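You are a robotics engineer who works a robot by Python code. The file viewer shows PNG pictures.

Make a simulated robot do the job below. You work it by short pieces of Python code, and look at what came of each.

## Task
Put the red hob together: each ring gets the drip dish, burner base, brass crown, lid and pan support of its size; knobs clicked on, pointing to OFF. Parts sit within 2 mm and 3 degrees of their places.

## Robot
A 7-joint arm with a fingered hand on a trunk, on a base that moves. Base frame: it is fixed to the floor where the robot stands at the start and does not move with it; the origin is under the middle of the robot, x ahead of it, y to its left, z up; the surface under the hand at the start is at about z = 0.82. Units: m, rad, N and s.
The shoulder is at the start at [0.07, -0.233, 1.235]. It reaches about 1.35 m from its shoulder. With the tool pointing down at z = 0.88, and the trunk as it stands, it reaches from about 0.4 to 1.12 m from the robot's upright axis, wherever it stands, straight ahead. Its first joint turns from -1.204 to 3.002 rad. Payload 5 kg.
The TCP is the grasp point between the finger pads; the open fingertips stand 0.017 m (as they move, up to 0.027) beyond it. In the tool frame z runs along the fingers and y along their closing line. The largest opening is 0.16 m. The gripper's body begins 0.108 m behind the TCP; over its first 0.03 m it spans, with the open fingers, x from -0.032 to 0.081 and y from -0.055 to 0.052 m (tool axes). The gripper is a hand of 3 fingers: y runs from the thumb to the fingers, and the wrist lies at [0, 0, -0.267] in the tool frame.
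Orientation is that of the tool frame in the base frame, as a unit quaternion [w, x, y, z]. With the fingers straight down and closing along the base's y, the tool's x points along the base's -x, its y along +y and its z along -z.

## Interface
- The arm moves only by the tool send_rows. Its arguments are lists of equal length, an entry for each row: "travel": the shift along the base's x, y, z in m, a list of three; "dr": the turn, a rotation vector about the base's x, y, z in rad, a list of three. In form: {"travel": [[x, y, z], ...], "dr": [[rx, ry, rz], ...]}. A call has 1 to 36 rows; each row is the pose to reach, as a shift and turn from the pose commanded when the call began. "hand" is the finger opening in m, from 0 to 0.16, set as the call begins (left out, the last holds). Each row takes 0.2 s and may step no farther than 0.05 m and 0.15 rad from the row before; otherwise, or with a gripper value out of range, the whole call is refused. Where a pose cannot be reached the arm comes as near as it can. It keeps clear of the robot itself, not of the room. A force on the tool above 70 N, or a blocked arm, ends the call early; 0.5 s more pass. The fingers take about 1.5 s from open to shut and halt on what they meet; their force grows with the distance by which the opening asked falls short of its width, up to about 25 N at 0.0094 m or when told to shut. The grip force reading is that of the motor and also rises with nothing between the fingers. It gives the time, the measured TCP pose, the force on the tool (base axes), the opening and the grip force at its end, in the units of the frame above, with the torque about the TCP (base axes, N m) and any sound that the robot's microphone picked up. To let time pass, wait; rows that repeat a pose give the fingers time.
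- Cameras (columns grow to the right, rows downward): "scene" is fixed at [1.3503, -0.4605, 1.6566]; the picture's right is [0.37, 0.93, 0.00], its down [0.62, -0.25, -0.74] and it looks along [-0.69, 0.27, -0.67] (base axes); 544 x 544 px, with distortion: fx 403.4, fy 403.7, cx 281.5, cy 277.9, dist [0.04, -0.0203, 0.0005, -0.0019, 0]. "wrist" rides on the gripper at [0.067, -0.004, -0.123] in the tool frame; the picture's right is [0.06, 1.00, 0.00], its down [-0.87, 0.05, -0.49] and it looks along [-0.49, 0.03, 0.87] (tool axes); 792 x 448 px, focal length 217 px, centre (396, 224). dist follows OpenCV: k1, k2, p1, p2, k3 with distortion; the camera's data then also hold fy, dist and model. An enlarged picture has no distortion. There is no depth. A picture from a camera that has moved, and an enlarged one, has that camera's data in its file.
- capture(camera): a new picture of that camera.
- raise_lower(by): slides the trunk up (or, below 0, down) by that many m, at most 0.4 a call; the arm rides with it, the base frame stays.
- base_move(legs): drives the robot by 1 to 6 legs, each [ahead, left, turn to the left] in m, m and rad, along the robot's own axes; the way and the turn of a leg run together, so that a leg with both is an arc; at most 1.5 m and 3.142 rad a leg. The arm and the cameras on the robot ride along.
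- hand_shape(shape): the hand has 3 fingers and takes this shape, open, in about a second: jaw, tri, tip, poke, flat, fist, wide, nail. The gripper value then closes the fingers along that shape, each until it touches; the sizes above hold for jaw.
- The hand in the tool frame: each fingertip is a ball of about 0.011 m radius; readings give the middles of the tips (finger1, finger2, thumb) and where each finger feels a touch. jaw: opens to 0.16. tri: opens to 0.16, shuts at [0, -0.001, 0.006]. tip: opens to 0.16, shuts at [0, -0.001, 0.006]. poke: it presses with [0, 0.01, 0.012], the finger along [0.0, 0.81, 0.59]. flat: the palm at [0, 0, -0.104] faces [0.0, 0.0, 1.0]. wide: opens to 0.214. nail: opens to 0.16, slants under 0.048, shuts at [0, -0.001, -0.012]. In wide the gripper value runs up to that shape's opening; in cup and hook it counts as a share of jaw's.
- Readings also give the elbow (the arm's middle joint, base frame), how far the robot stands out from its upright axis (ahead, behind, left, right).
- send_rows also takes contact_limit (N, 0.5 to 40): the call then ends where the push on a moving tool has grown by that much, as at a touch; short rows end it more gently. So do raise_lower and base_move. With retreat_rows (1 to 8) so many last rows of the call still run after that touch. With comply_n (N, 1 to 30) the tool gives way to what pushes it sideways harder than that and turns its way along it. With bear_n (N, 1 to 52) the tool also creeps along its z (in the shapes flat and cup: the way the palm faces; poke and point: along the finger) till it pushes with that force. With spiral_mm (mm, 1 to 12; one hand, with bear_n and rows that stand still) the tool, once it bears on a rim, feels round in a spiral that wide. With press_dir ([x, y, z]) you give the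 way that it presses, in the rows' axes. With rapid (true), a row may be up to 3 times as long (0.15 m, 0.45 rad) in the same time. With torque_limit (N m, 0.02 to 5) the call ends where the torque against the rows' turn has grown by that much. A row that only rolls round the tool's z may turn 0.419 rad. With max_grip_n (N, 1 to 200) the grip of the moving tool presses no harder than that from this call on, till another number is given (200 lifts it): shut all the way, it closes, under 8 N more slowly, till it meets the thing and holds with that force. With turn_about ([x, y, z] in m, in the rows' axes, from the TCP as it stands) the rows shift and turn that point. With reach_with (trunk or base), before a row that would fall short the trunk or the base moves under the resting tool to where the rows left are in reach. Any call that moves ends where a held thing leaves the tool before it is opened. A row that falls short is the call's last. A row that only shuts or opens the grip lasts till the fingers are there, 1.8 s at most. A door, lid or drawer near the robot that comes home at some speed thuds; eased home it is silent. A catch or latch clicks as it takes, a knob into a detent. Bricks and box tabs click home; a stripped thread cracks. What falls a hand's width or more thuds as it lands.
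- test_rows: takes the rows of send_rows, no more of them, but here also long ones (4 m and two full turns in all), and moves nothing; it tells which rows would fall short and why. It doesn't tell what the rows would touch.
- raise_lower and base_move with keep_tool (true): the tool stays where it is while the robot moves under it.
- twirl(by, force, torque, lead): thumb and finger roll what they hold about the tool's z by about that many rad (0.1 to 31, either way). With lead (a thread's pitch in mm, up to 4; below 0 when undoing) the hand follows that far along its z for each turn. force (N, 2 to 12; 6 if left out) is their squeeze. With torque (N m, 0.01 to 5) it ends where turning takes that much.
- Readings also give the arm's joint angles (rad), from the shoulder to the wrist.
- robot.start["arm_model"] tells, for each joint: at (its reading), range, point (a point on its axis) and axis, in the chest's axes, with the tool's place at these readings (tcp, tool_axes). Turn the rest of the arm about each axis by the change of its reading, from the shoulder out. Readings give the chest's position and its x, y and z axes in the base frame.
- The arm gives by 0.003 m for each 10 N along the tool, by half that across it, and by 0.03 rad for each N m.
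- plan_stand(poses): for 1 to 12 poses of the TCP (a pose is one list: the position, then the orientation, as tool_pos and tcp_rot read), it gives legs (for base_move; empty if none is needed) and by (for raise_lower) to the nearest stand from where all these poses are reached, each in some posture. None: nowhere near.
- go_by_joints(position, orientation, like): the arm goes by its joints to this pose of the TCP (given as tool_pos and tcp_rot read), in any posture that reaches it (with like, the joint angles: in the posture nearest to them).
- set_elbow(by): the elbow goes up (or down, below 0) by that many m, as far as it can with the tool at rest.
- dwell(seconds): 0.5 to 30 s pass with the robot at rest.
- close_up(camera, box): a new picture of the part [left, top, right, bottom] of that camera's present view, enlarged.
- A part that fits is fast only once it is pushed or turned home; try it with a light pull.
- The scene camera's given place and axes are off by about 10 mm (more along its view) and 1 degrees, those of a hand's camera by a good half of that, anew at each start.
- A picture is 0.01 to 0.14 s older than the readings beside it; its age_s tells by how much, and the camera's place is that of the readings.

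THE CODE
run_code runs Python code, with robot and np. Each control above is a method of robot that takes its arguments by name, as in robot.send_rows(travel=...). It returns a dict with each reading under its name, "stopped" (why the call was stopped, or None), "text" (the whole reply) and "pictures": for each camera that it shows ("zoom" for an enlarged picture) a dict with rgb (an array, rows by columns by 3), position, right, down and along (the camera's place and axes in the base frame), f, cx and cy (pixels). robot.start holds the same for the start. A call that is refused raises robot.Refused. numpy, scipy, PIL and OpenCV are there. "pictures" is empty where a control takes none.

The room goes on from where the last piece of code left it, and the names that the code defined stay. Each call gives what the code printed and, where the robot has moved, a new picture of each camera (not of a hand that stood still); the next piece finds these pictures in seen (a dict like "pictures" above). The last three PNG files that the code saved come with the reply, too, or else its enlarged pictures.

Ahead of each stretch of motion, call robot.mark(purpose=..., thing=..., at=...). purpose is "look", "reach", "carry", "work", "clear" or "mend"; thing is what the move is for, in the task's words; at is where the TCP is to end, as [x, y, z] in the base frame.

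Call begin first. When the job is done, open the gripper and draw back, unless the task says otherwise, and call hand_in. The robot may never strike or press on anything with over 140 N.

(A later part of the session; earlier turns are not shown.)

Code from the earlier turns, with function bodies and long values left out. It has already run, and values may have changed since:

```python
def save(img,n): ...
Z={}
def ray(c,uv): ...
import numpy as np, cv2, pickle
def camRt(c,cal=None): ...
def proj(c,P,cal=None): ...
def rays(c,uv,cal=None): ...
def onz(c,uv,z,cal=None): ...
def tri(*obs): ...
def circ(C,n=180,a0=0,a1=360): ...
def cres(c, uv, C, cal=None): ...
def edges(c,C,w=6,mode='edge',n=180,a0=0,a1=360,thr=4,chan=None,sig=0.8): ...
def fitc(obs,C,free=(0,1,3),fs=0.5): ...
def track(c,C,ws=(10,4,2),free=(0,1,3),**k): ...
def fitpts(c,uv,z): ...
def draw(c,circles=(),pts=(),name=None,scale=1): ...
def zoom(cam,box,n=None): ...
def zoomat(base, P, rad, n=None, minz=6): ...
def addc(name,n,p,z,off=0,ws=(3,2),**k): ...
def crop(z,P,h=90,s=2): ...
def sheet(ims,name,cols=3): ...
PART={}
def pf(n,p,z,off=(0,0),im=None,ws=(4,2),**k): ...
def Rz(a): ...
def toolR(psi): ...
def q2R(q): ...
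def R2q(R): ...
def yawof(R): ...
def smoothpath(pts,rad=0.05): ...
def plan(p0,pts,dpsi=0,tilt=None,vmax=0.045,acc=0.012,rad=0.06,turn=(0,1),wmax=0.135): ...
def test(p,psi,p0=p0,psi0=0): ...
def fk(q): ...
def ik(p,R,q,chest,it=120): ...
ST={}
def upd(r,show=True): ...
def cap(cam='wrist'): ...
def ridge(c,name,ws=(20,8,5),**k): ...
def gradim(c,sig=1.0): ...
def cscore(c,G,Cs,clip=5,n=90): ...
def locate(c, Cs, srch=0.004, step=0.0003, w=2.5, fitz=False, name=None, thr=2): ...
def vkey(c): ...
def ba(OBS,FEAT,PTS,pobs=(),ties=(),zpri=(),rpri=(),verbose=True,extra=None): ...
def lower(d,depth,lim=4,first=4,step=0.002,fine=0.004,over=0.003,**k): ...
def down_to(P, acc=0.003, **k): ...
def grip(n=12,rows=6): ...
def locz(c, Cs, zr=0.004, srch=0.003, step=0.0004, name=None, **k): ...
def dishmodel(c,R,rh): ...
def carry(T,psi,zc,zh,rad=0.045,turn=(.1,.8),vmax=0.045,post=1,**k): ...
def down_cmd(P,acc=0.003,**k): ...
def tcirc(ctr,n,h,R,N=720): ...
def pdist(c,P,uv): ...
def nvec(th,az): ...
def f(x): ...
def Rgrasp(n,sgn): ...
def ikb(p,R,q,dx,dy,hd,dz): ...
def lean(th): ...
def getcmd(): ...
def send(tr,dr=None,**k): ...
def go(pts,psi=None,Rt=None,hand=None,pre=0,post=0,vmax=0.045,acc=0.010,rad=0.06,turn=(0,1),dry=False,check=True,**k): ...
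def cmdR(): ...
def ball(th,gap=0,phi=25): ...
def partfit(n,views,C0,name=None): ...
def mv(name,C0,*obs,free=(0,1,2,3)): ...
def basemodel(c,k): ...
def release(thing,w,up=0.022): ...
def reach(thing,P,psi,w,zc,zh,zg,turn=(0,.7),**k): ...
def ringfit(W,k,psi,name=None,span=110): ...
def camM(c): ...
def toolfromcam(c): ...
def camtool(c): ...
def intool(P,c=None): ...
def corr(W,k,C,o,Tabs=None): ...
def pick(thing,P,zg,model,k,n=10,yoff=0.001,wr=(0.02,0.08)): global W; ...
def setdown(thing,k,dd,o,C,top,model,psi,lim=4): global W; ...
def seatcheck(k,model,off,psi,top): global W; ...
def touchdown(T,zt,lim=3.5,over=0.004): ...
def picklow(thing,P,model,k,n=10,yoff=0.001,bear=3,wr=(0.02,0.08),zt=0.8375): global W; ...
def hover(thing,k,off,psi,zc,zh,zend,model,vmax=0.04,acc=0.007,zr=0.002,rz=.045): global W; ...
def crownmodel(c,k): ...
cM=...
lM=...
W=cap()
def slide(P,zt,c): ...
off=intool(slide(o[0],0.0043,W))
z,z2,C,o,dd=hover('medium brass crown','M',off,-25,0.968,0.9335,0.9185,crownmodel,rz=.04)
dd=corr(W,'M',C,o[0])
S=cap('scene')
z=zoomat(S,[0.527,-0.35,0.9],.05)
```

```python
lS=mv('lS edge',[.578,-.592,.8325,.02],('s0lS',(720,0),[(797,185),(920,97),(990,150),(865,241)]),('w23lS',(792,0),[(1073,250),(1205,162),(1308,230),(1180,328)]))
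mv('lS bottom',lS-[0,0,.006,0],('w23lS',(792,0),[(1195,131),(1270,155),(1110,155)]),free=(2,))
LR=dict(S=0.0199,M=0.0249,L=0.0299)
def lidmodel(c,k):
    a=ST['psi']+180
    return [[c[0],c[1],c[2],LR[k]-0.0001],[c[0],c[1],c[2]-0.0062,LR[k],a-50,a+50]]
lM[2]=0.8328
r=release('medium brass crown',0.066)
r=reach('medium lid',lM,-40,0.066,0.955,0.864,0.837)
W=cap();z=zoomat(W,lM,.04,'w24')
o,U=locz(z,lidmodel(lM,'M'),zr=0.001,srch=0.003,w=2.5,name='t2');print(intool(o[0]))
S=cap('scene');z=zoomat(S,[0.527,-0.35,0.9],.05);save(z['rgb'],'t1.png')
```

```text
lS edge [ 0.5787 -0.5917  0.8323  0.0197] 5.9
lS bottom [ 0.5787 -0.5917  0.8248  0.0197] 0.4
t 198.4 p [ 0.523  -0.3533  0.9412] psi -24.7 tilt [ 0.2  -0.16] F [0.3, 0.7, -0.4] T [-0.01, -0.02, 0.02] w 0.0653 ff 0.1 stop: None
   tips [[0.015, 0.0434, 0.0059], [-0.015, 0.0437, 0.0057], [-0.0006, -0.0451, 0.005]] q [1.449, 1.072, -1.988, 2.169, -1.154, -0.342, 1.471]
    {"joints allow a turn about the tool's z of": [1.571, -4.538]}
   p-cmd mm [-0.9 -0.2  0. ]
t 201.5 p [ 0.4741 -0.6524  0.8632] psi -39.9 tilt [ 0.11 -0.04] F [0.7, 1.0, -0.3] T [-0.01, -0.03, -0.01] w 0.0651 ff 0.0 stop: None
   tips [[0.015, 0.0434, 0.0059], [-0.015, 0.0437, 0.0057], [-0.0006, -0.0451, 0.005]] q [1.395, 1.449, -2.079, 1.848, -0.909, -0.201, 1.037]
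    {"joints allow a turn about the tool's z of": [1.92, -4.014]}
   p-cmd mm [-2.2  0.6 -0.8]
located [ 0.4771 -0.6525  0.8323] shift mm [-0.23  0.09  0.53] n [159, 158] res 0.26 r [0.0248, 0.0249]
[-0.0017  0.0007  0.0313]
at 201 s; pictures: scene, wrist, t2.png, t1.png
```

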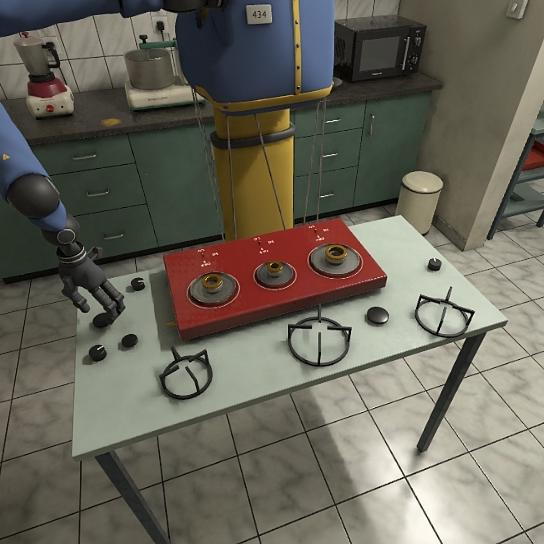

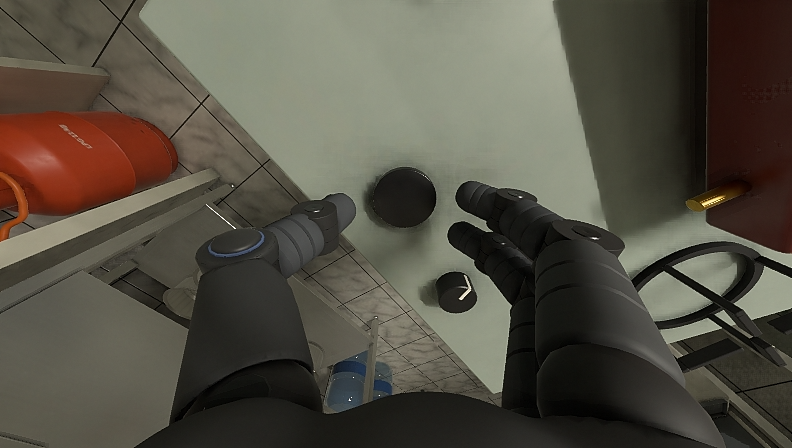

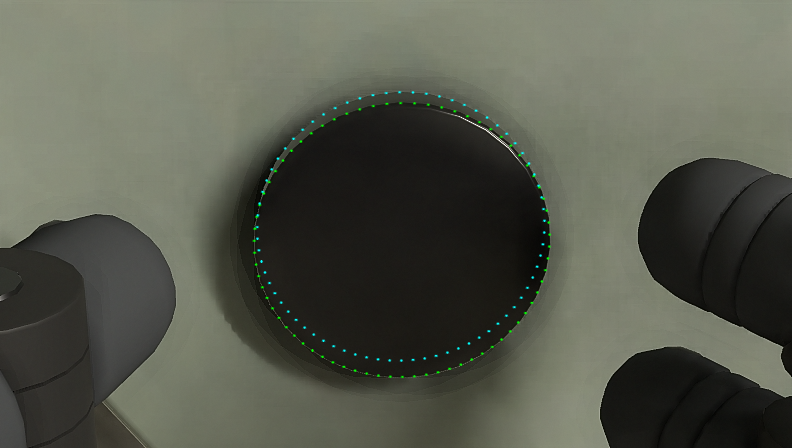

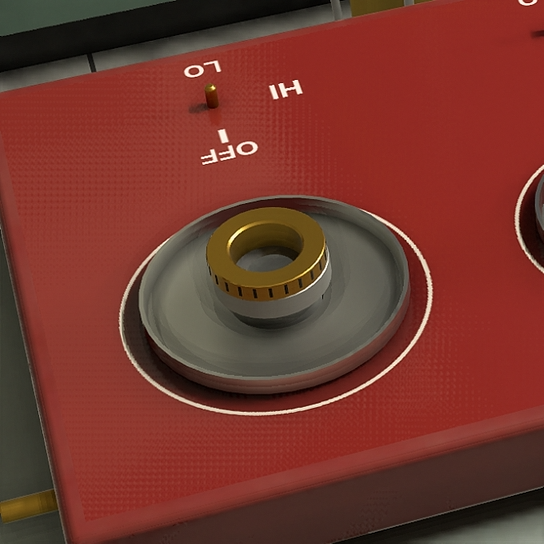

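```python
W24=W;zoomat(W,PART['k2'][:3]+[0,-.004,.003],.04,'w24k2')
off=picklow('medium lid',o[0][:3],lidmodel,'M',bear=4,n=9)
```

```text
t 203.9 p [ 0.4768 -0.6537  0.8388] psi -39.9 tilt [ 0.07 -0.15] F [1.0, -0.2, -0.1] T [-0.02, -0.01, 0.0] w 0.0652 ff 0.0 stop: stopped in row 10: the force on the tool changed by as much as was asked; the commanded pose now lies on the row's line, as far along as the tool got
   tips [[0.015, 0.0434, 0.0059], [-0.015, 0.0437, 0.0057], [-0.0006, -0.0451, 0.005]] q [1.351, 1.419, -2.086, 1.812, -0.857, -0.199, 1.028]
    {"joints allow a turn about the tool's z of": [1.92, -4.014], 'stopped in row 10': "the force on the tool changed by as much as was asked; the commanded pose now lies on the row's line, as far along as the tool got"}
   cmd (read back) [ 0.4759 -0.6533  0.839 ] planned [ 0.4764 -0.6533  0.833 ]
   p-cmd mm [ 0.5 -0.4 -0.2]
t 206.5 p [ 0.4752 -0.6537  0.8387] psi -39.9 tilt [ 0.18 -0.19] F [-1.2, -0.5, 5.2] T [0.07, -0.03, 0.05] w 0.0418 ff 9.2 stop: None
   tips [[0.0143, 0.0314, 0.0057], [-0.0144, 0.0312, 0.0051], [0.0, -0.0317, 0.0056]] q [1.347, 1.419, -2.084, 1.812, -0.855, -0.197, 1.028]
    {'mean force': [-0.42, 0.04, 3.92], 'touch': [[0.0117, 0.0264, 0.0101], [-0.0121, 0.0253, 0.0097], [0.0012, -0.0245, 0.0062]], "joints allow a turn about the tool's z of": [1.92, -4.014]}
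   cmd (read back) [ 0.4758 -0.6537  0.8368] planned [ 0.4763 -0.6533  0.839 ]
   p-cmd mm [-0.9 -0.3  1.9]
located [ 0.4769 -0.6518  0.8305] shift mm [-0.08 -0.21  0.18] n [112, 163] res 0.22 r [0.0248, 0.0249]
off [0.0001 0.001  0.0067]
at 207 s; pictures: scene, wrist, t3.png
```

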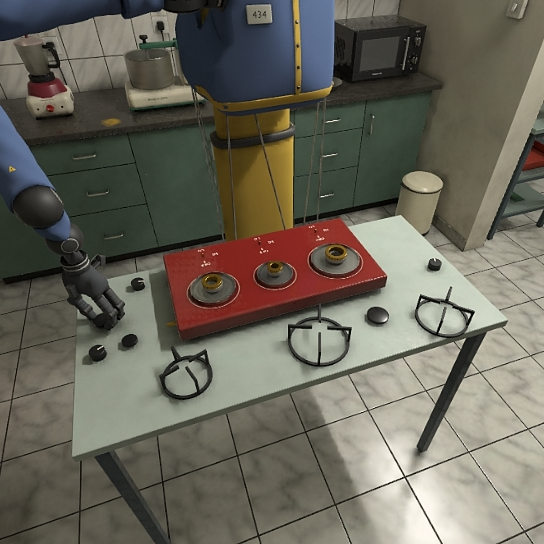

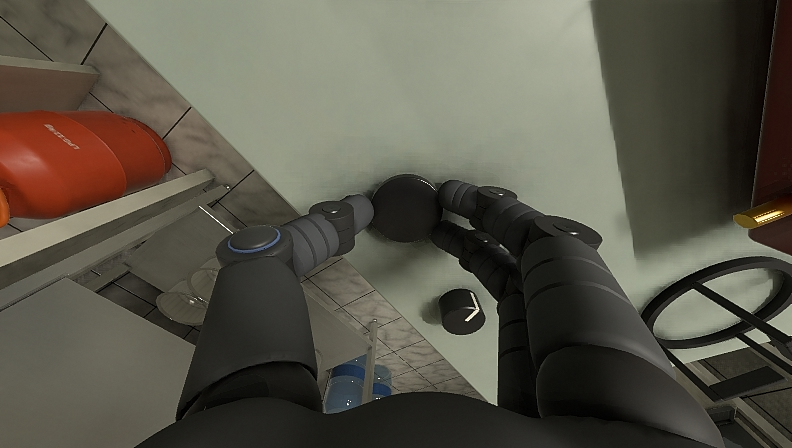

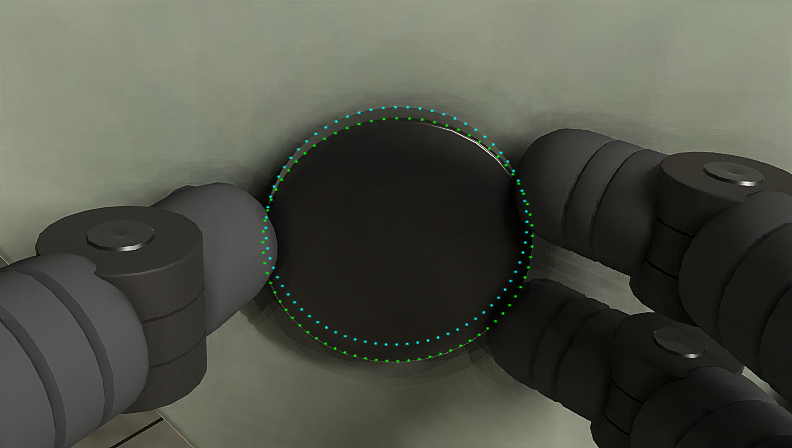

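```python
robot.mark(purpose='carry',thing='medium lid',at=[0.526,-0.351,0.927])
r=send([[0,0,z] for z in (0.001,0.003,0.006,0.010,0.013,0.015)])
W=cap();p,R=camtool(W);z=zoomat(W,p,.04)
o,U=locz(z,lidmodel(p+R@off,'M'),zr=0.001,srch=0.002,w=2.5,name='t2');print(intool(o[0]))
```

```text
t 208.0 p [ 0.4764 -0.6526  0.8507] psi -39.9 tilt [ 0.07 -0.15] F [0.7, -0.6, -0.6] T [-0.01, -0.01, -0.01] w 0.0416 ff 9.1 stop: None
   tips [[0.0143, 0.0314, 0.0057], [-0.0144, 0.0312, 0.0051], [0.0, -0.0317, 0.0056]] q [1.361, 1.435, -2.068, 1.831, -0.885, -0.201, 1.033]
    {'touch': [[0.0114, 0.0237, 0.0058], [-0.011, 0.023, 0.0061], [0.0014, -0.023, 0.0051]], "joints allow a turn about the tool's z of": [1.92, -4.014]}
   p-cmd mm [ 0.3  0.8 -1.1]
located [ 0.4756 -0.6511  0.8441] shift mm [ 0.1   0.13 -0.15] n [126, 148] res 0.24 r [0.0248, 0.0249]
[0.0001 0.0011 0.0068]
at 208 s; pictures: scene, wrist, t2.png
```

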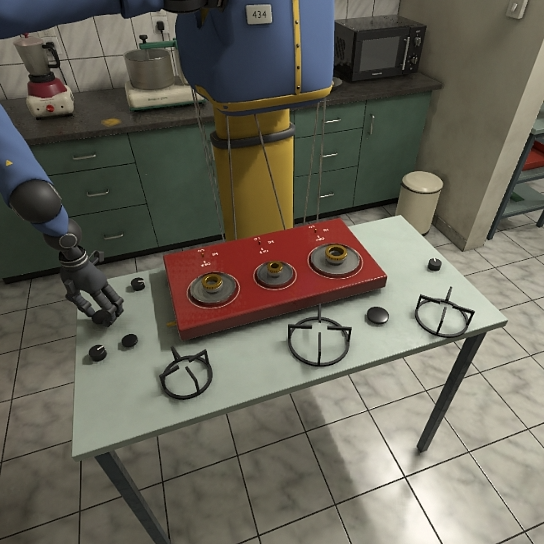

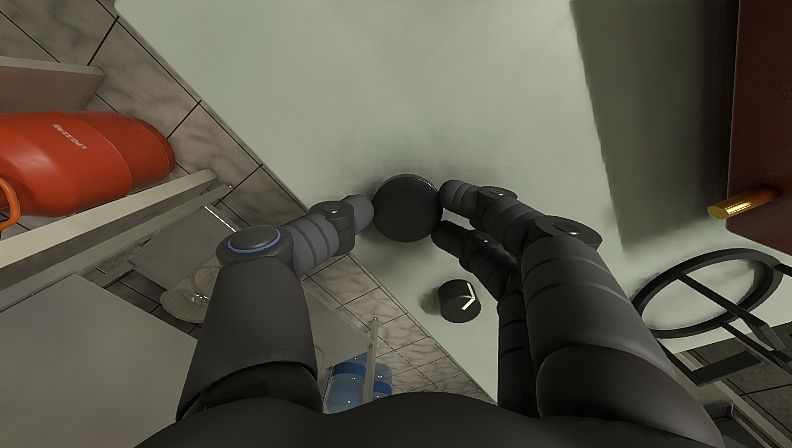

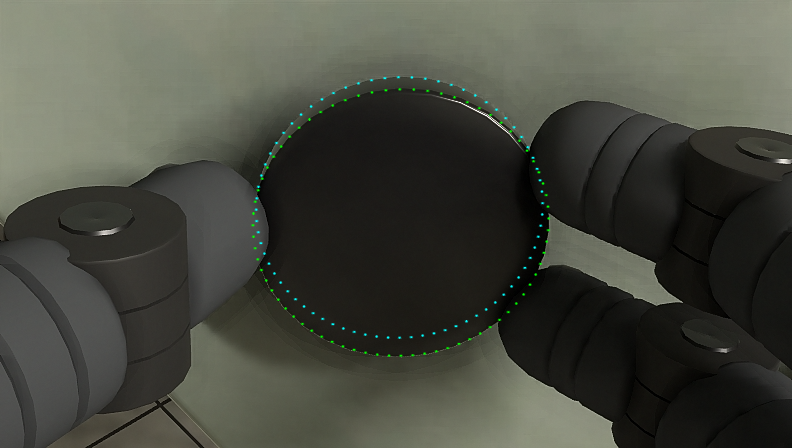

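```python
off=intool(o[0])
z,z2,C,o,dd=hover('medium lid','M',off,-30,0.978,0.943,0.928,lidmodel,rz=.04,zr=0.001,vmax=0.035,acc=0.006)
draw(z2,o+[[C[0],C[1],C[2]+.0355,.0269]],name='t1')
```

```text
t 212.0 p [ 0.5247 -0.3523  0.9434] psi -30.0 tilt [ 0.11 -0.03] F [-0.6, 0.1, -1.2] T [0.02, 0.02, 0.02] w 0.0415 ff 8.4 stop: None
   tips [[0.0143, 0.0314, 0.0057], [-0.0144, 0.0312, 0.0051], [0.0, -0.0317, 0.0056]] q [1.44, 1.066, -1.967, 2.166, -1.173, -0.337, 1.569]
    {'touch': [[0.0111, 0.0239, 0.006], [-0.0115, 0.0225, 0.0057], [0.0005, -0.0234, 0.0044]], "joints allow a turn about the tool's z of": [1.396, -4.538]}
   p-cmd mm [-1.6 -0.7  0.4]
ring M 211 211 fixed z [ 0.5273 -0.3505  0.8794] free z [ 0.5272 -0.3505  0.879 ] res 0.08
located [ 0.5268 -0.35    0.9357] shift mm [-0.03  0.03  0.12] n [105, 180] res 0.24 r [0.0248, 0.0249]
d [ 0.0004 -0.0004] e [-0.0008 -0.0001] rel [-0.0001 -0.0005] abs [ 0. -0.] in tool [0.0002 0.0011 0.0067]
correction [-0.0001 -0.0004]
at 212 s; pictures: scene, wrist, t1.png
```

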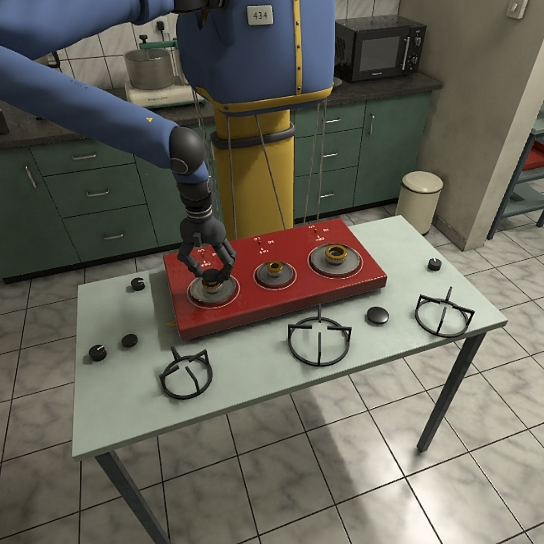

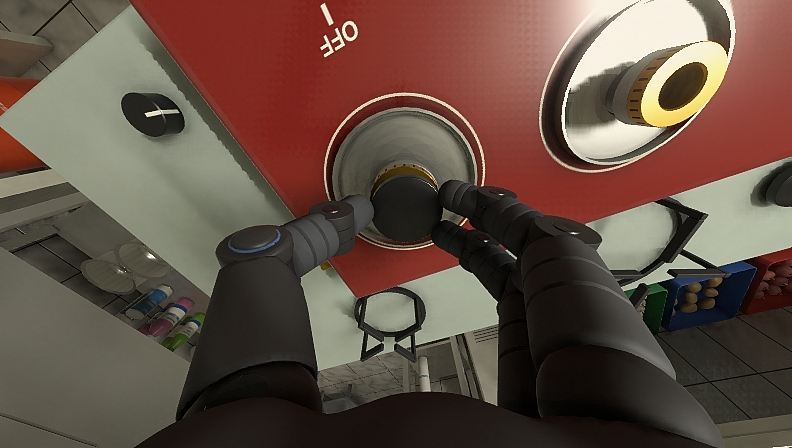

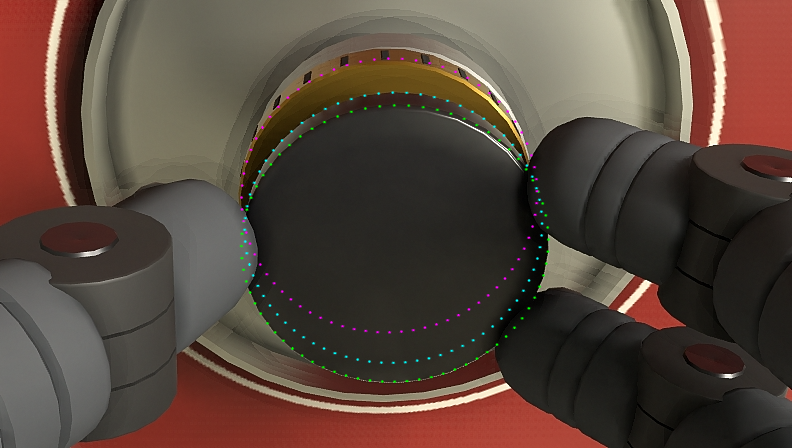

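```python
h,e=setdown('medium lid','M',dd,o,C,0.042,lidmodel,-30,lim=5)
S=cap('scene');z=zoomat(S,[0.527,-0.35,0.91],.05);save(z['rgb'],'t2.png')
```

```text
t 215.3 p [ 0.5265 -0.3522  0.9288] psi -30.0 tilt [ 0.11 -0.03] F [0.1, 0.7, 1.3] T [-0.04, 0.01, 0.02] w 0.0402 ff 8.7 stop: stopped in row 14: the force on the tool changed by as much as was asked; the commanded pose now lies on the row's line, as far along as the tool got
   tips [[0.0143, 0.0314, 0.0057], [-0.0151, 0.0305, 0.0053], [0.0, -0.0317, 0.0056]] q [1.415, 1.061, -1.967, 2.147, -1.154, -0.351, 1.553]
    {'touch': [[0.0111, 0.0235, 0.0059], [-0.0102, 0.0233, 0.006], [0.0005, -0.0239, 0.0064]], "joints allow a turn about the tool's z of": [1.396, -4.538], 'stopped in row 14': "the force on the tool changed by as much as was asked; the commanded pose now lies on the row's line, as far along as the tool got"}
   cmd (read back) [ 0.5258 -0.3522  0.9287] planned [ 0.5263 -0.3519  0.925 ]
   p-cmd mm [ 0.4 -0.2  0.1]
ring M 203 203 fixed z [ 0.5266 -0.3515  0.8794] free z [ 0.5265 -0.3515  0.8788] res 0.07
located [ 0.5266 -0.3517  0.9218] shift mm [-0.29  0.25  0.88] n [101, 178] res 0.21 r [0.0248, 0.0249]
top over hob 0.0429 (want 0.0420) off [ 0.0001 -0.0002]
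at 215 s; pictures: scene, wrist, t1.png, t2.png
```

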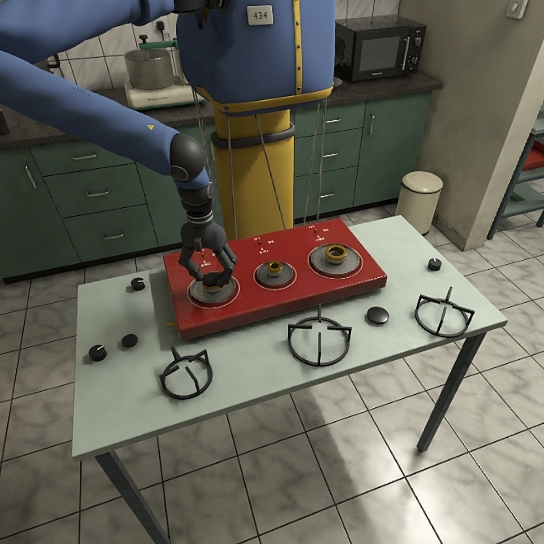

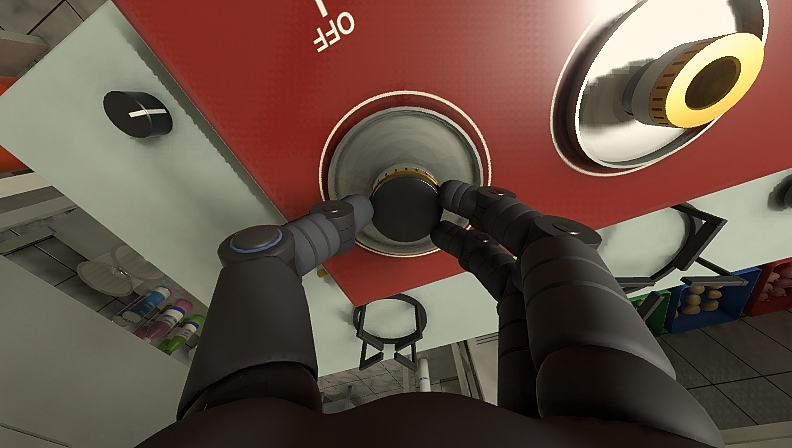

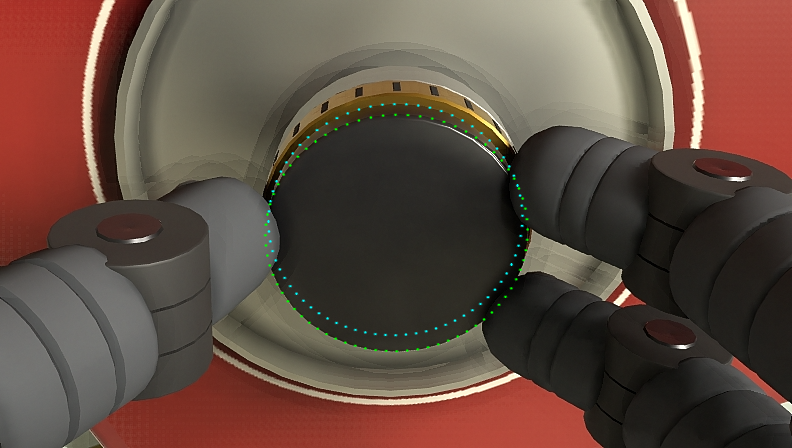

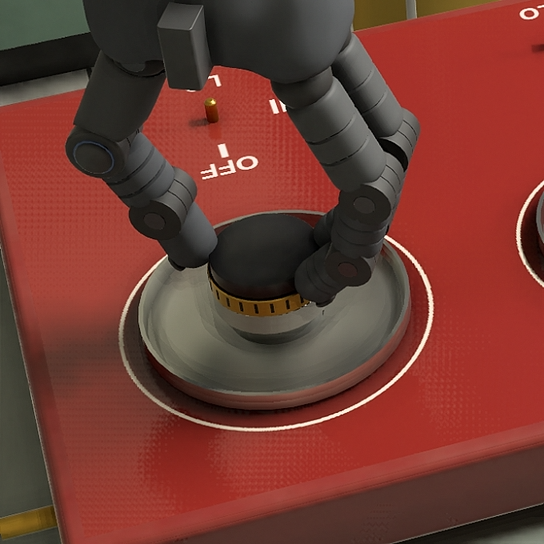

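```python
lS[2]=0.8325
r=release('medium lid',0.060)
r=reach('small lid',lS,-45,0.056,0.962,0.864,0.837)
W=cap();z=zoomat(W,lS,.04,'w25');W25=W
o,U=locz(z,lidmodel(lS,'S'),zr=0.001,srch=0.003,w=2.5,name='t2');print(intool(o[0]))
zoomat(W,PART['k2'][:3]+[0,-.004,.003],.04,'w25k2')
S=cap('scene');z=zoomat(S,[0.527,-0.35,0.9],.05);save(z['rgb'],'t1.png')
assert np.linalg.norm(o[0][:2]-lS[:2])<0.003
off=picklow('small lid',o[0][:3],lidmodel,'S',bear=4,n=9)
```

```text
t 217.5 p [ 0.5269 -0.3514  0.9506] psi -30.0 tilt [ 0.08 -0.14] F [-0.5, 0.2, -0.9] T [0.0, 0.01, -0.04] w 0.0592 ff 0.0 stop: None
   tips [[0.0139, 0.0401, 0.0057], [-0.0155, 0.0401, 0.0059], [0.0005, -0.041, 0.0051]] q [1.442, 1.073, -1.948, 2.173, -1.189, -0.33, 1.574]
    {"joints allow a turn about the tool's z of": [1.396, -4.538]}
   p-cmd mm [ 0.8  0.6 -0.1]
t 220.4 p [ 0.5798 -0.5899  0.8628] psi -45.0 tilt [ 0.02 -0.26] F [-0.2, 1.0, -0.6] T [0.02, 0.03, -0.03] w 0.0571 ff 0.0 stop: None
   tips [[0.0146, 0.0387, 0.005], [-0.0148, 0.0386, 0.0064], [0.0001, -0.0407, 0.0047]] q [1.358, 1.258, -1.979, 1.758, -0.972, -0.178, 1.243]
    {"joints allow a turn about the tool's z of": [1.745, -4.363]}
   p-cmd mm [ 1.1  1.8 -1.2]
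located [ 0.5791 -0.5926  0.8312] shift mm [ 0.23 -0.01 -0.33] n [154, 160] res 0.26 r [0.0198, 0.0199]
[-0.0006 -0.0028  0.0308]
t 223.0 p [ 0.5777 -0.5932  0.8381] psi -45.0 tilt [ 0.08 -0.41] F [0.1, 0.8, -0.5] T [0.02, 0.02, 0.04] w 0.0571 ff 0.1 stop: stopped in row 11: the force on the tool changed by as much as was asked; the commanded pose now lies on the row's line, as far along as the tool got
   tips [[0.0146, 0.0387, 0.005], [-0.0149, 0.0381, 0.0059], [0.0001, -0.0407, 0.0047]] q [1.318, 1.241, -1.981, 1.723, -0.93, -0.18, 1.225]
    {"joints allow a turn about the tool's z of": [1.745, -4.363], 'stopped in row 11': "the force on the tool changed by as much as was asked; the commanded pose now lies on the row's line, as far along as the tool got"}
   cmd (read back) [ 0.5788 -0.5928  0.8387] planned [ 0.5784 -0.5933  0.833 ]
   p-cmd mm [-0.8 -0.  -0.6]
t 225.7 p [ 0.578  -0.5927  0.8376] psi -44.9 tilt [-0.15 -0.06] F [-1.1, -1.2, 5.4] T [-0.01, 0.07, -0.01] w 0.0335 ff 9.4 stop: None
   tips [[0.0149, 0.0247, 0.0062], [-0.0151, 0.024, 0.0056], [-0.0003, -0.0283, 0.004]] q [1.316, 1.236, -1.979, 1.719, -0.935, -0.178, 1.229]
    {'mean force': [-0.71, -0.46, 4.17], 'touch': [[0.0122, 0.0189, 0.0082], [-0.0108, 0.0167, 0.0065], [-0.0001, -0.0225, 0.0092]], "joints allow a turn about the tool's z of": [1.745, -4.363]}
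   cmd (read back) [ 0.5783 -0.5926  0.8369] planned [ 0.5785 -0.5932  0.8387]
   p-cmd mm [-0.5  0.3  0.7]
located [ 0.5784 -0.5922  0.8322] shift mm [-0.11 -0.08 -0.02] n [115, 158] res 0.23 r [0.0198, 0.0199]
off [0.0004 0.0003 0.0063]
at 226 s; pictures: scene, wrist, t2.png, t1.png, t3.png
```

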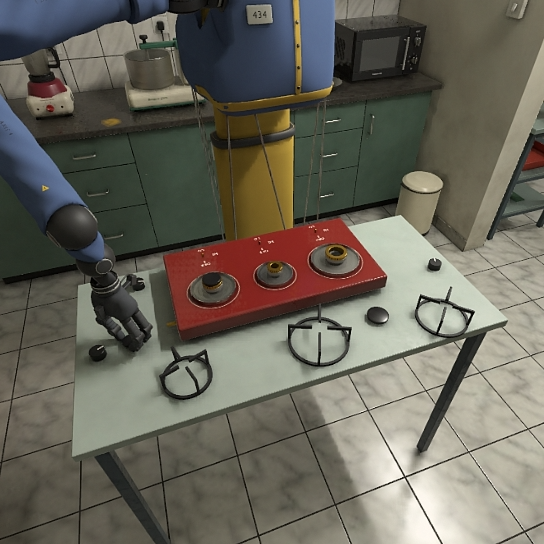

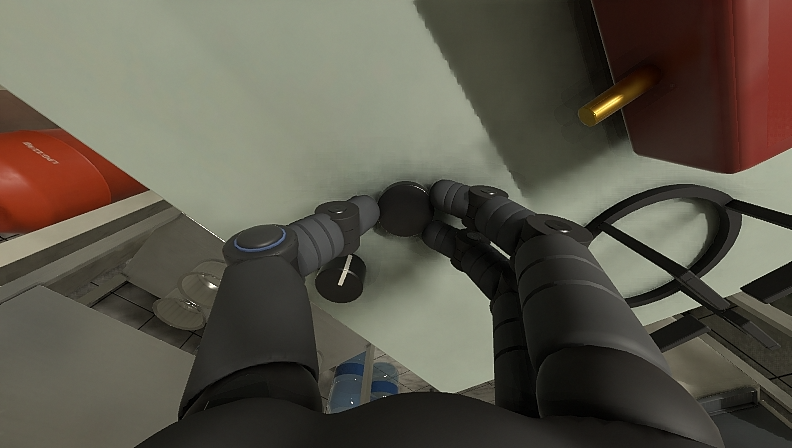

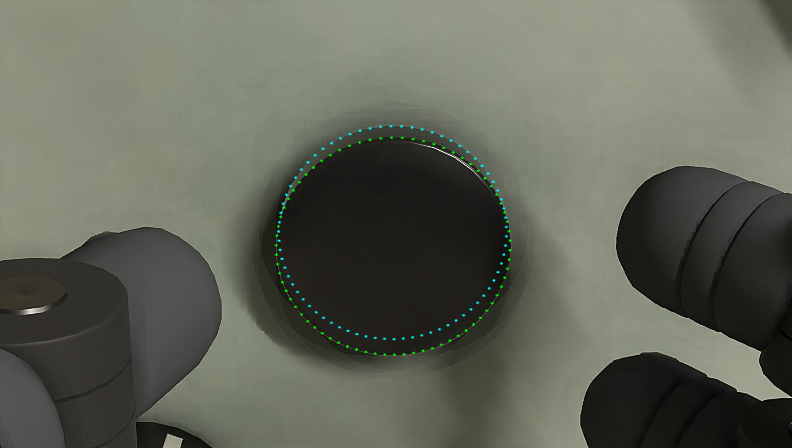

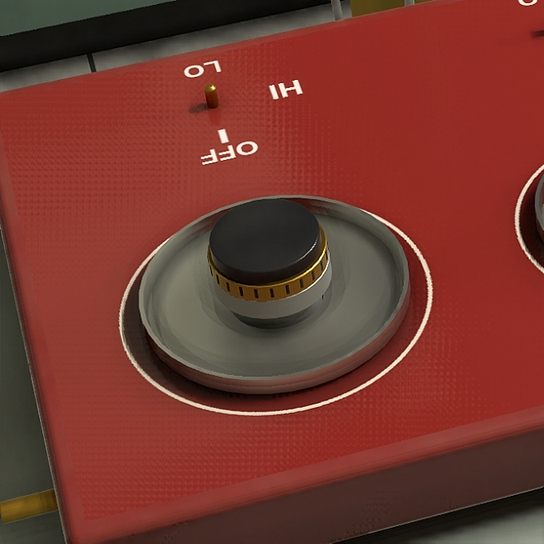

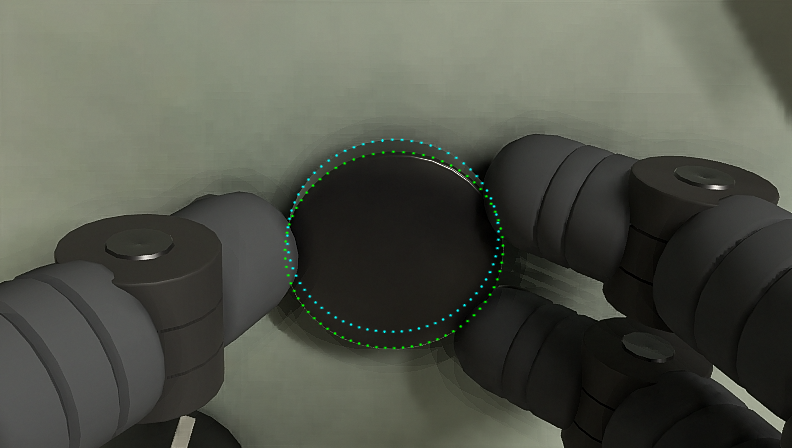

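```python
z,z2,C,o,dd=hover('small lid','S',off,-15,0.978,0.943,0.928,lidmodel,rz=.04,zr=0.001,vmax=0.035,acc=0.005)
draw(z2,o+[[C[0],C[1],C[2]+.0355,.0219]],name='t3')
assert np.linalg.norm(dd)<0.003 and np.linalg.norm(intool(o[0])-off)<0.0015
h,e=setdown('small lid','S',dd,o,C,0.042,lidmodel,-15,lim=5)
S=cap('scene');z=zoomat(S,[0.534,-0.17,0.91],.05);save(z['rgb'],'t2.png')
```

```text
t 230.9 p [ 0.5351 -0.1696  0.945 ] psi -14.9 tilt [-0.03 -0.23] F [-0.4, -0.3, -1.5] T [0.01, -0.01, 0.05] w 0.0335 ff 9.2 stop: None
   tips [[0.0149, 0.0247, 0.0062], [-0.0151, 0.024, 0.0056], [-0.0003, -0.0283, 0.004]] q [1.454, 0.691, -1.979, 2.169, -1.215, -0.349, 1.7]
    {'touch': [[0.0104, 0.0181, 0.0063], [-0.011, 0.0172, 0.0062], [-0.0007, -0.0193, 0.005]], "joints allow a turn about the tool's z of": [1.222, -4.712]}
   p-cmd mm [1.1 1.  2. ]
ring S 216 216 fixed z [ 0.5336 -0.1709  0.8795] free z [ 0.5337 -0.1709  0.8797] res 0.09
located [ 0.5341 -0.1691  0.9382] shift mm [0.04 0.18 0.21] n [106, 171] res 0.24 r [0.0198, 0.0199]
d [-0.0005 -0.0017] e [0.0007 0.0009] rel [ 0.0001 -0.0011] abs [-0.     -0.0002] in tool [0.0005 0.0005 0.0061]
correction [ 0.     -0.0008]
t 234.2 p [ 0.5343 -0.1707  0.9282] psi -14.9 tilt [ 0.1  -0.13] F [0.6, -0.4, 0.2] T [0.0, -0.05, 0.0] w 0.0335 ff 9.2 stop: stopped in row 14: the force on the tool changed by as much as was asked; the commanded pose now lies on the row's line, as far along as the tool got
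   tips [[0.0149, 0.0247, 0.0062], [-0.0151, 0.024, 0.0056], [-0.0002, -0.0281, 0.0043]] q [1.428, 0.691, -1.983, 2.149, -1.201, -0.368, 1.676]
    {'touch': [[0.0109, 0.018, 0.0062], [-0.0117, 0.0167, 0.0055], [-0.0013, -0.0187, 0.0048]], "joints allow a turn about the tool's z of": [1.396, -4.712], 'stopped in row 14': "the force on the tool changed by as much as was asked; the commanded pose now lies on the row's line, as far along as the tool got"}
   cmd (read back) [ 0.5341 -0.171   0.9272] planned [ 0.534  -0.1714  0.923 ]
   p-cmd mm [0.3 0.5 1. ]
ring S 204 204 fixed z [ 0.5332 -0.1705  0.8795] free z [ 0.5331 -0.1705  0.8794] res 0.08
located [ 0.5337 -0.1703  0.9223] shift mm [ 0.03 -0.04  0.06] n [109, 177] res 0.17 r [0.0198, 0.0199]
top over hob 0.0429 (want 0.0420) off [0.0006 0.0001]
at 234 s; pictures: scene, wrist, t3.png, t1.png, t2.png
```

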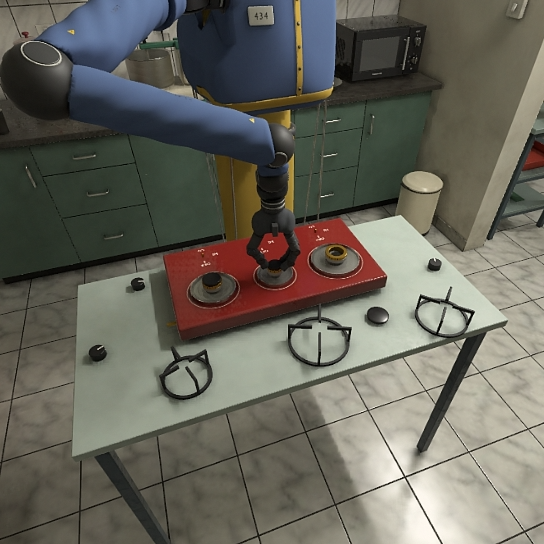

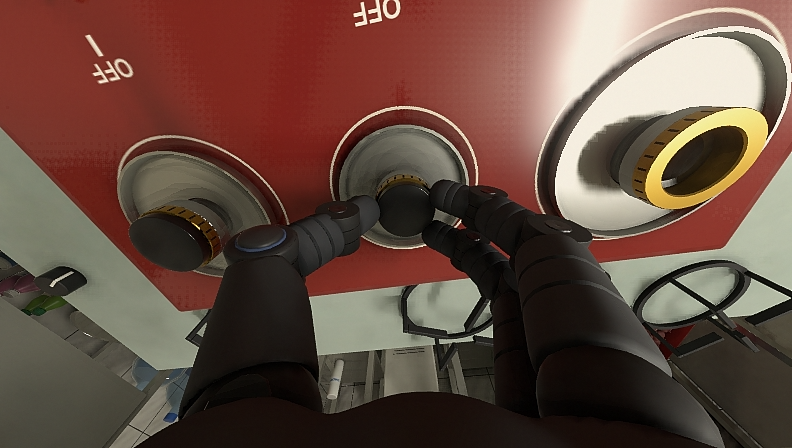

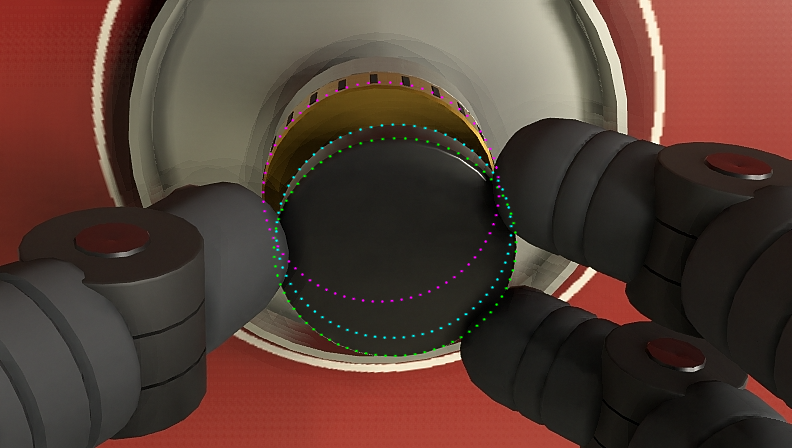

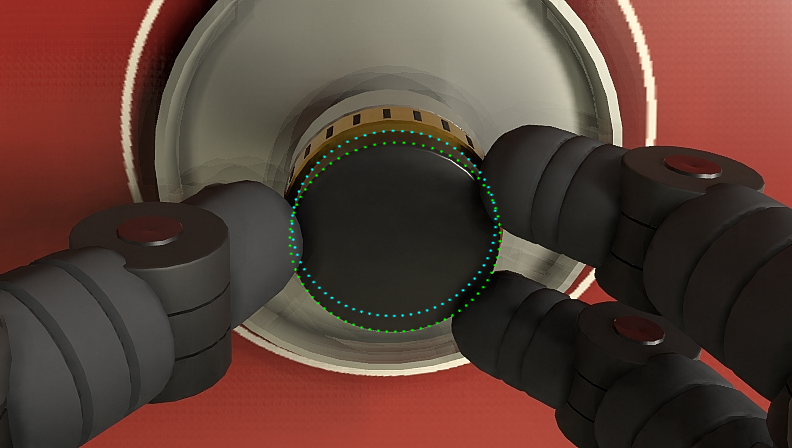

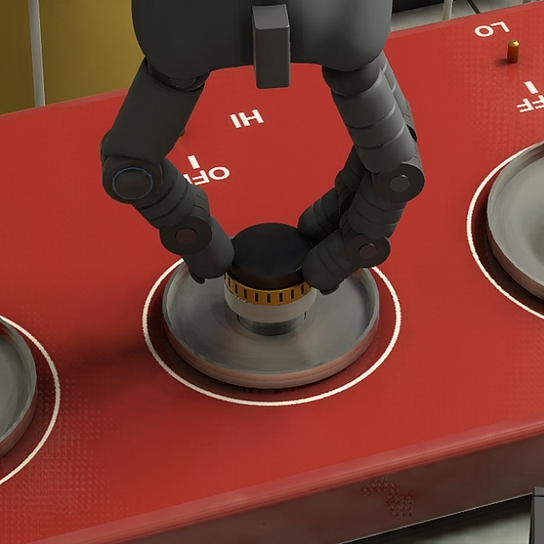

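```python
lL=pf('lL',[(54,160),(165,77),(317,185),(215,266)],0.832);PART['lL']=lL
r=release('small lid',0.052)
r=reach('large lid',lL,8,0.076,0.962,0.866,0.837)
W=cap();z=zoomat(W,lL,.045,'w26');W26=W
o,U=locz(z,lidmodel(lL,'L'),zr=0.001,srch=0.003,w=2.5,name='t2');print(intool(o[0]))
S=cap('scene');z=zoomat(S,[0.534,-0.17,0.9],.05);save(z['rgb'],'t1.png')
assert np.linalg.norm(o[0][:2]-lL[:2])<0.003
off=picklow('large lid',o[0][:3],lidmodel,'L',bear=4,n=9)
```

```text
lL [0.7425 0.0533 0.832  0.0294] 149 0.29
t 236.5 p [ 0.5331 -0.1711  0.9484] psi -14.9 tilt [ 0.08 -0.24] F [-0.1, 0.5, -0.2] T [0.0, -0.01, 0.03] w 0.052 ff 0.0 stop: None
   tips [[0.0143, 0.036, 0.0058], [-0.0148, 0.036, 0.0057], [-0.0001, -0.036, 0.0057]] q [1.452, 0.7, -1.967, 2.178, -1.227, -0.347, 1.7]
    {"joints allow a turn about the tool's z of": [1.222, -4.712]}
   p-cmd mm [-0.9  0.1 -0.8]
t 239.6 p [0.7431 0.055  0.8649] psi 8.1 tilt [ 0.02 -0.23] F [-0.4, -0.2, 0.0] T [-0.01, -0.01, 0.01] w 0.0752 ff 0.0 stop: None
   tips [[0.0153, 0.0483, 0.0064], [-0.0148, 0.0485, 0.0061], [-0.0001, -0.0505, 0.0051]] q [1.395, 0.197, -1.955, 1.456, -1.136, -0.134, 1.124]
    {"joints allow a turn about the tool's z of": [1.92, -4.363]}
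   p-cmd mm [ 0.6  1.7 -1.1]
located [0.7414 0.0504 0.8315] shift mm [-0.08  0.03  0.49] n [161, 147] res 0.22 r [0.0298, 0.0299]
[ 0.0016 -0.0015  0.0334]
Traceback (most recent call last):
  File "code78", line 8, in <module>
    assert np.linalg.norm(o[0][:2]-lL[:2])<0.003
           ^^^^^^^^^^^^^^^^^^^^^^^^^^^^^^^^^^^^^
AssertionError
at 240 s; pictures: scene, wrist, t2.png, t1.png
```

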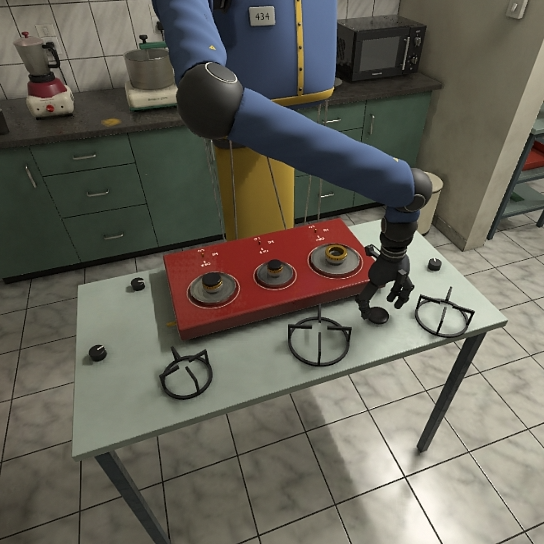

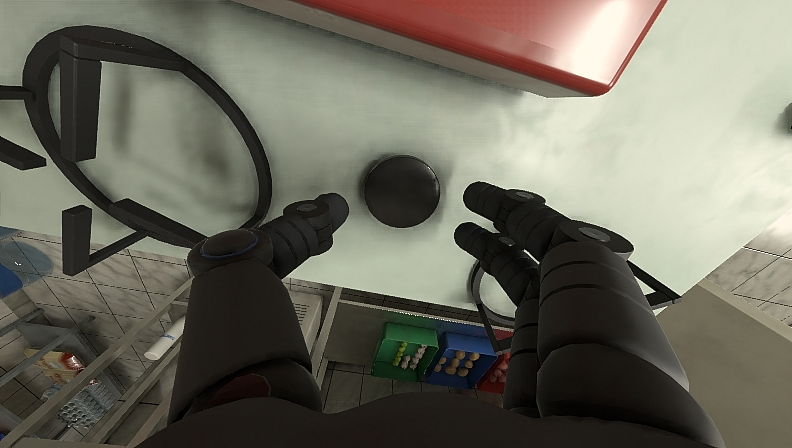

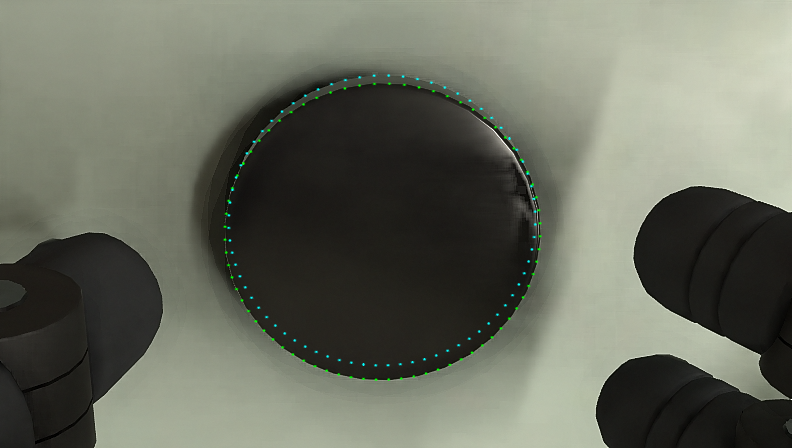

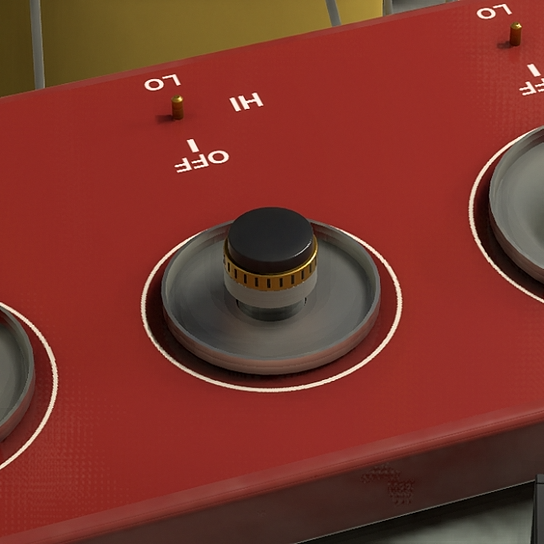

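```python
zoom('wrist',[0,10,300,290],'w26pL')
P=o[0][:3]+[0.0004,0.0009,0]
off=picklow('large lid',P,lidmodel,'L',bear=4,n=9)
save(np.clip((Z['w26pL']['rgb']/255.)**0.7*255,0,255).astype(np.uint8),'t1.png')
```

```text
t 242.5 p [0.7425 0.0504 0.8393] psi 8.1 tilt [ 0.12 -0.11] F [0.4, -1.1, 3.4] T [0.13, 0.06, 0.02] w 0.0752 ff 0.1 stop: stopped in row 12: the force on the tool changed by as much as was asked; the commanded pose now lies on the row's line, as far along as the tool got
   tips [[0.0147, 0.0482, 0.0073], [-0.0148, 0.0485, 0.0072], [-0.0001, -0.0505, 0.0051]] q [1.361, 0.197, -1.963, 1.424, -1.108, -0.148, 1.094]
    {'touch': [[0.0172, 0.0491, 0.0198], [-0.0122, 0.0491, 0.0187], None], "joints allow a turn about the tool's z of": [2.094, -4.363], 'stopped in row 12': "the force on the tool changed by as much as was asked; the commanded pose now lies on the row's line, as far along as the tool got"}
   cmd (read back) [0.742  0.0504 0.8381] planned [0.7419 0.0503 0.833 ]
   p-cmd mm [0.6 0.  1.2]
t 244.8 p [0.743  0.0516 0.8389] psi 8.1 tilt [ 0.24 -0.21] F [-0.7, -0.5, 5.2] T [0.13, 0.01, 0.03] w 0.0515 ff 8.9 stop: None
   tips [[0.0151, 0.038, 0.0053], [-0.0154, 0.0381, 0.0057], [0.0005, -0.0362, 0.0048]] q [1.361, 0.195, -1.963, 1.424, -1.107, -0.148, 1.093]
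    {'mean force': [-0.25, 0.69, 3.32], 'touch': [[0.0145, 0.0335, 0.0099], [-0.0125, 0.0327, 0.0119], [0.0007, -0.0275, 0.0063]], "joints allow a turn about the tool's z of": [2.094, -4.363]}
   cmd (read back) [0.742  0.0505 0.8361] planned [0.7419 0.0504 0.8381]
   p-cmd mm [1.1 1.2 2.8]
located [0.7416 0.0523 0.8312] shift mm [-0.11 -0.15  0.68] n [133, 159] res 0.24 r [0.0298, 0.0299]
off [0.     0.0028 0.0066]
at 245 s; pictures: scene, wrist, t3.png, t1.png
```

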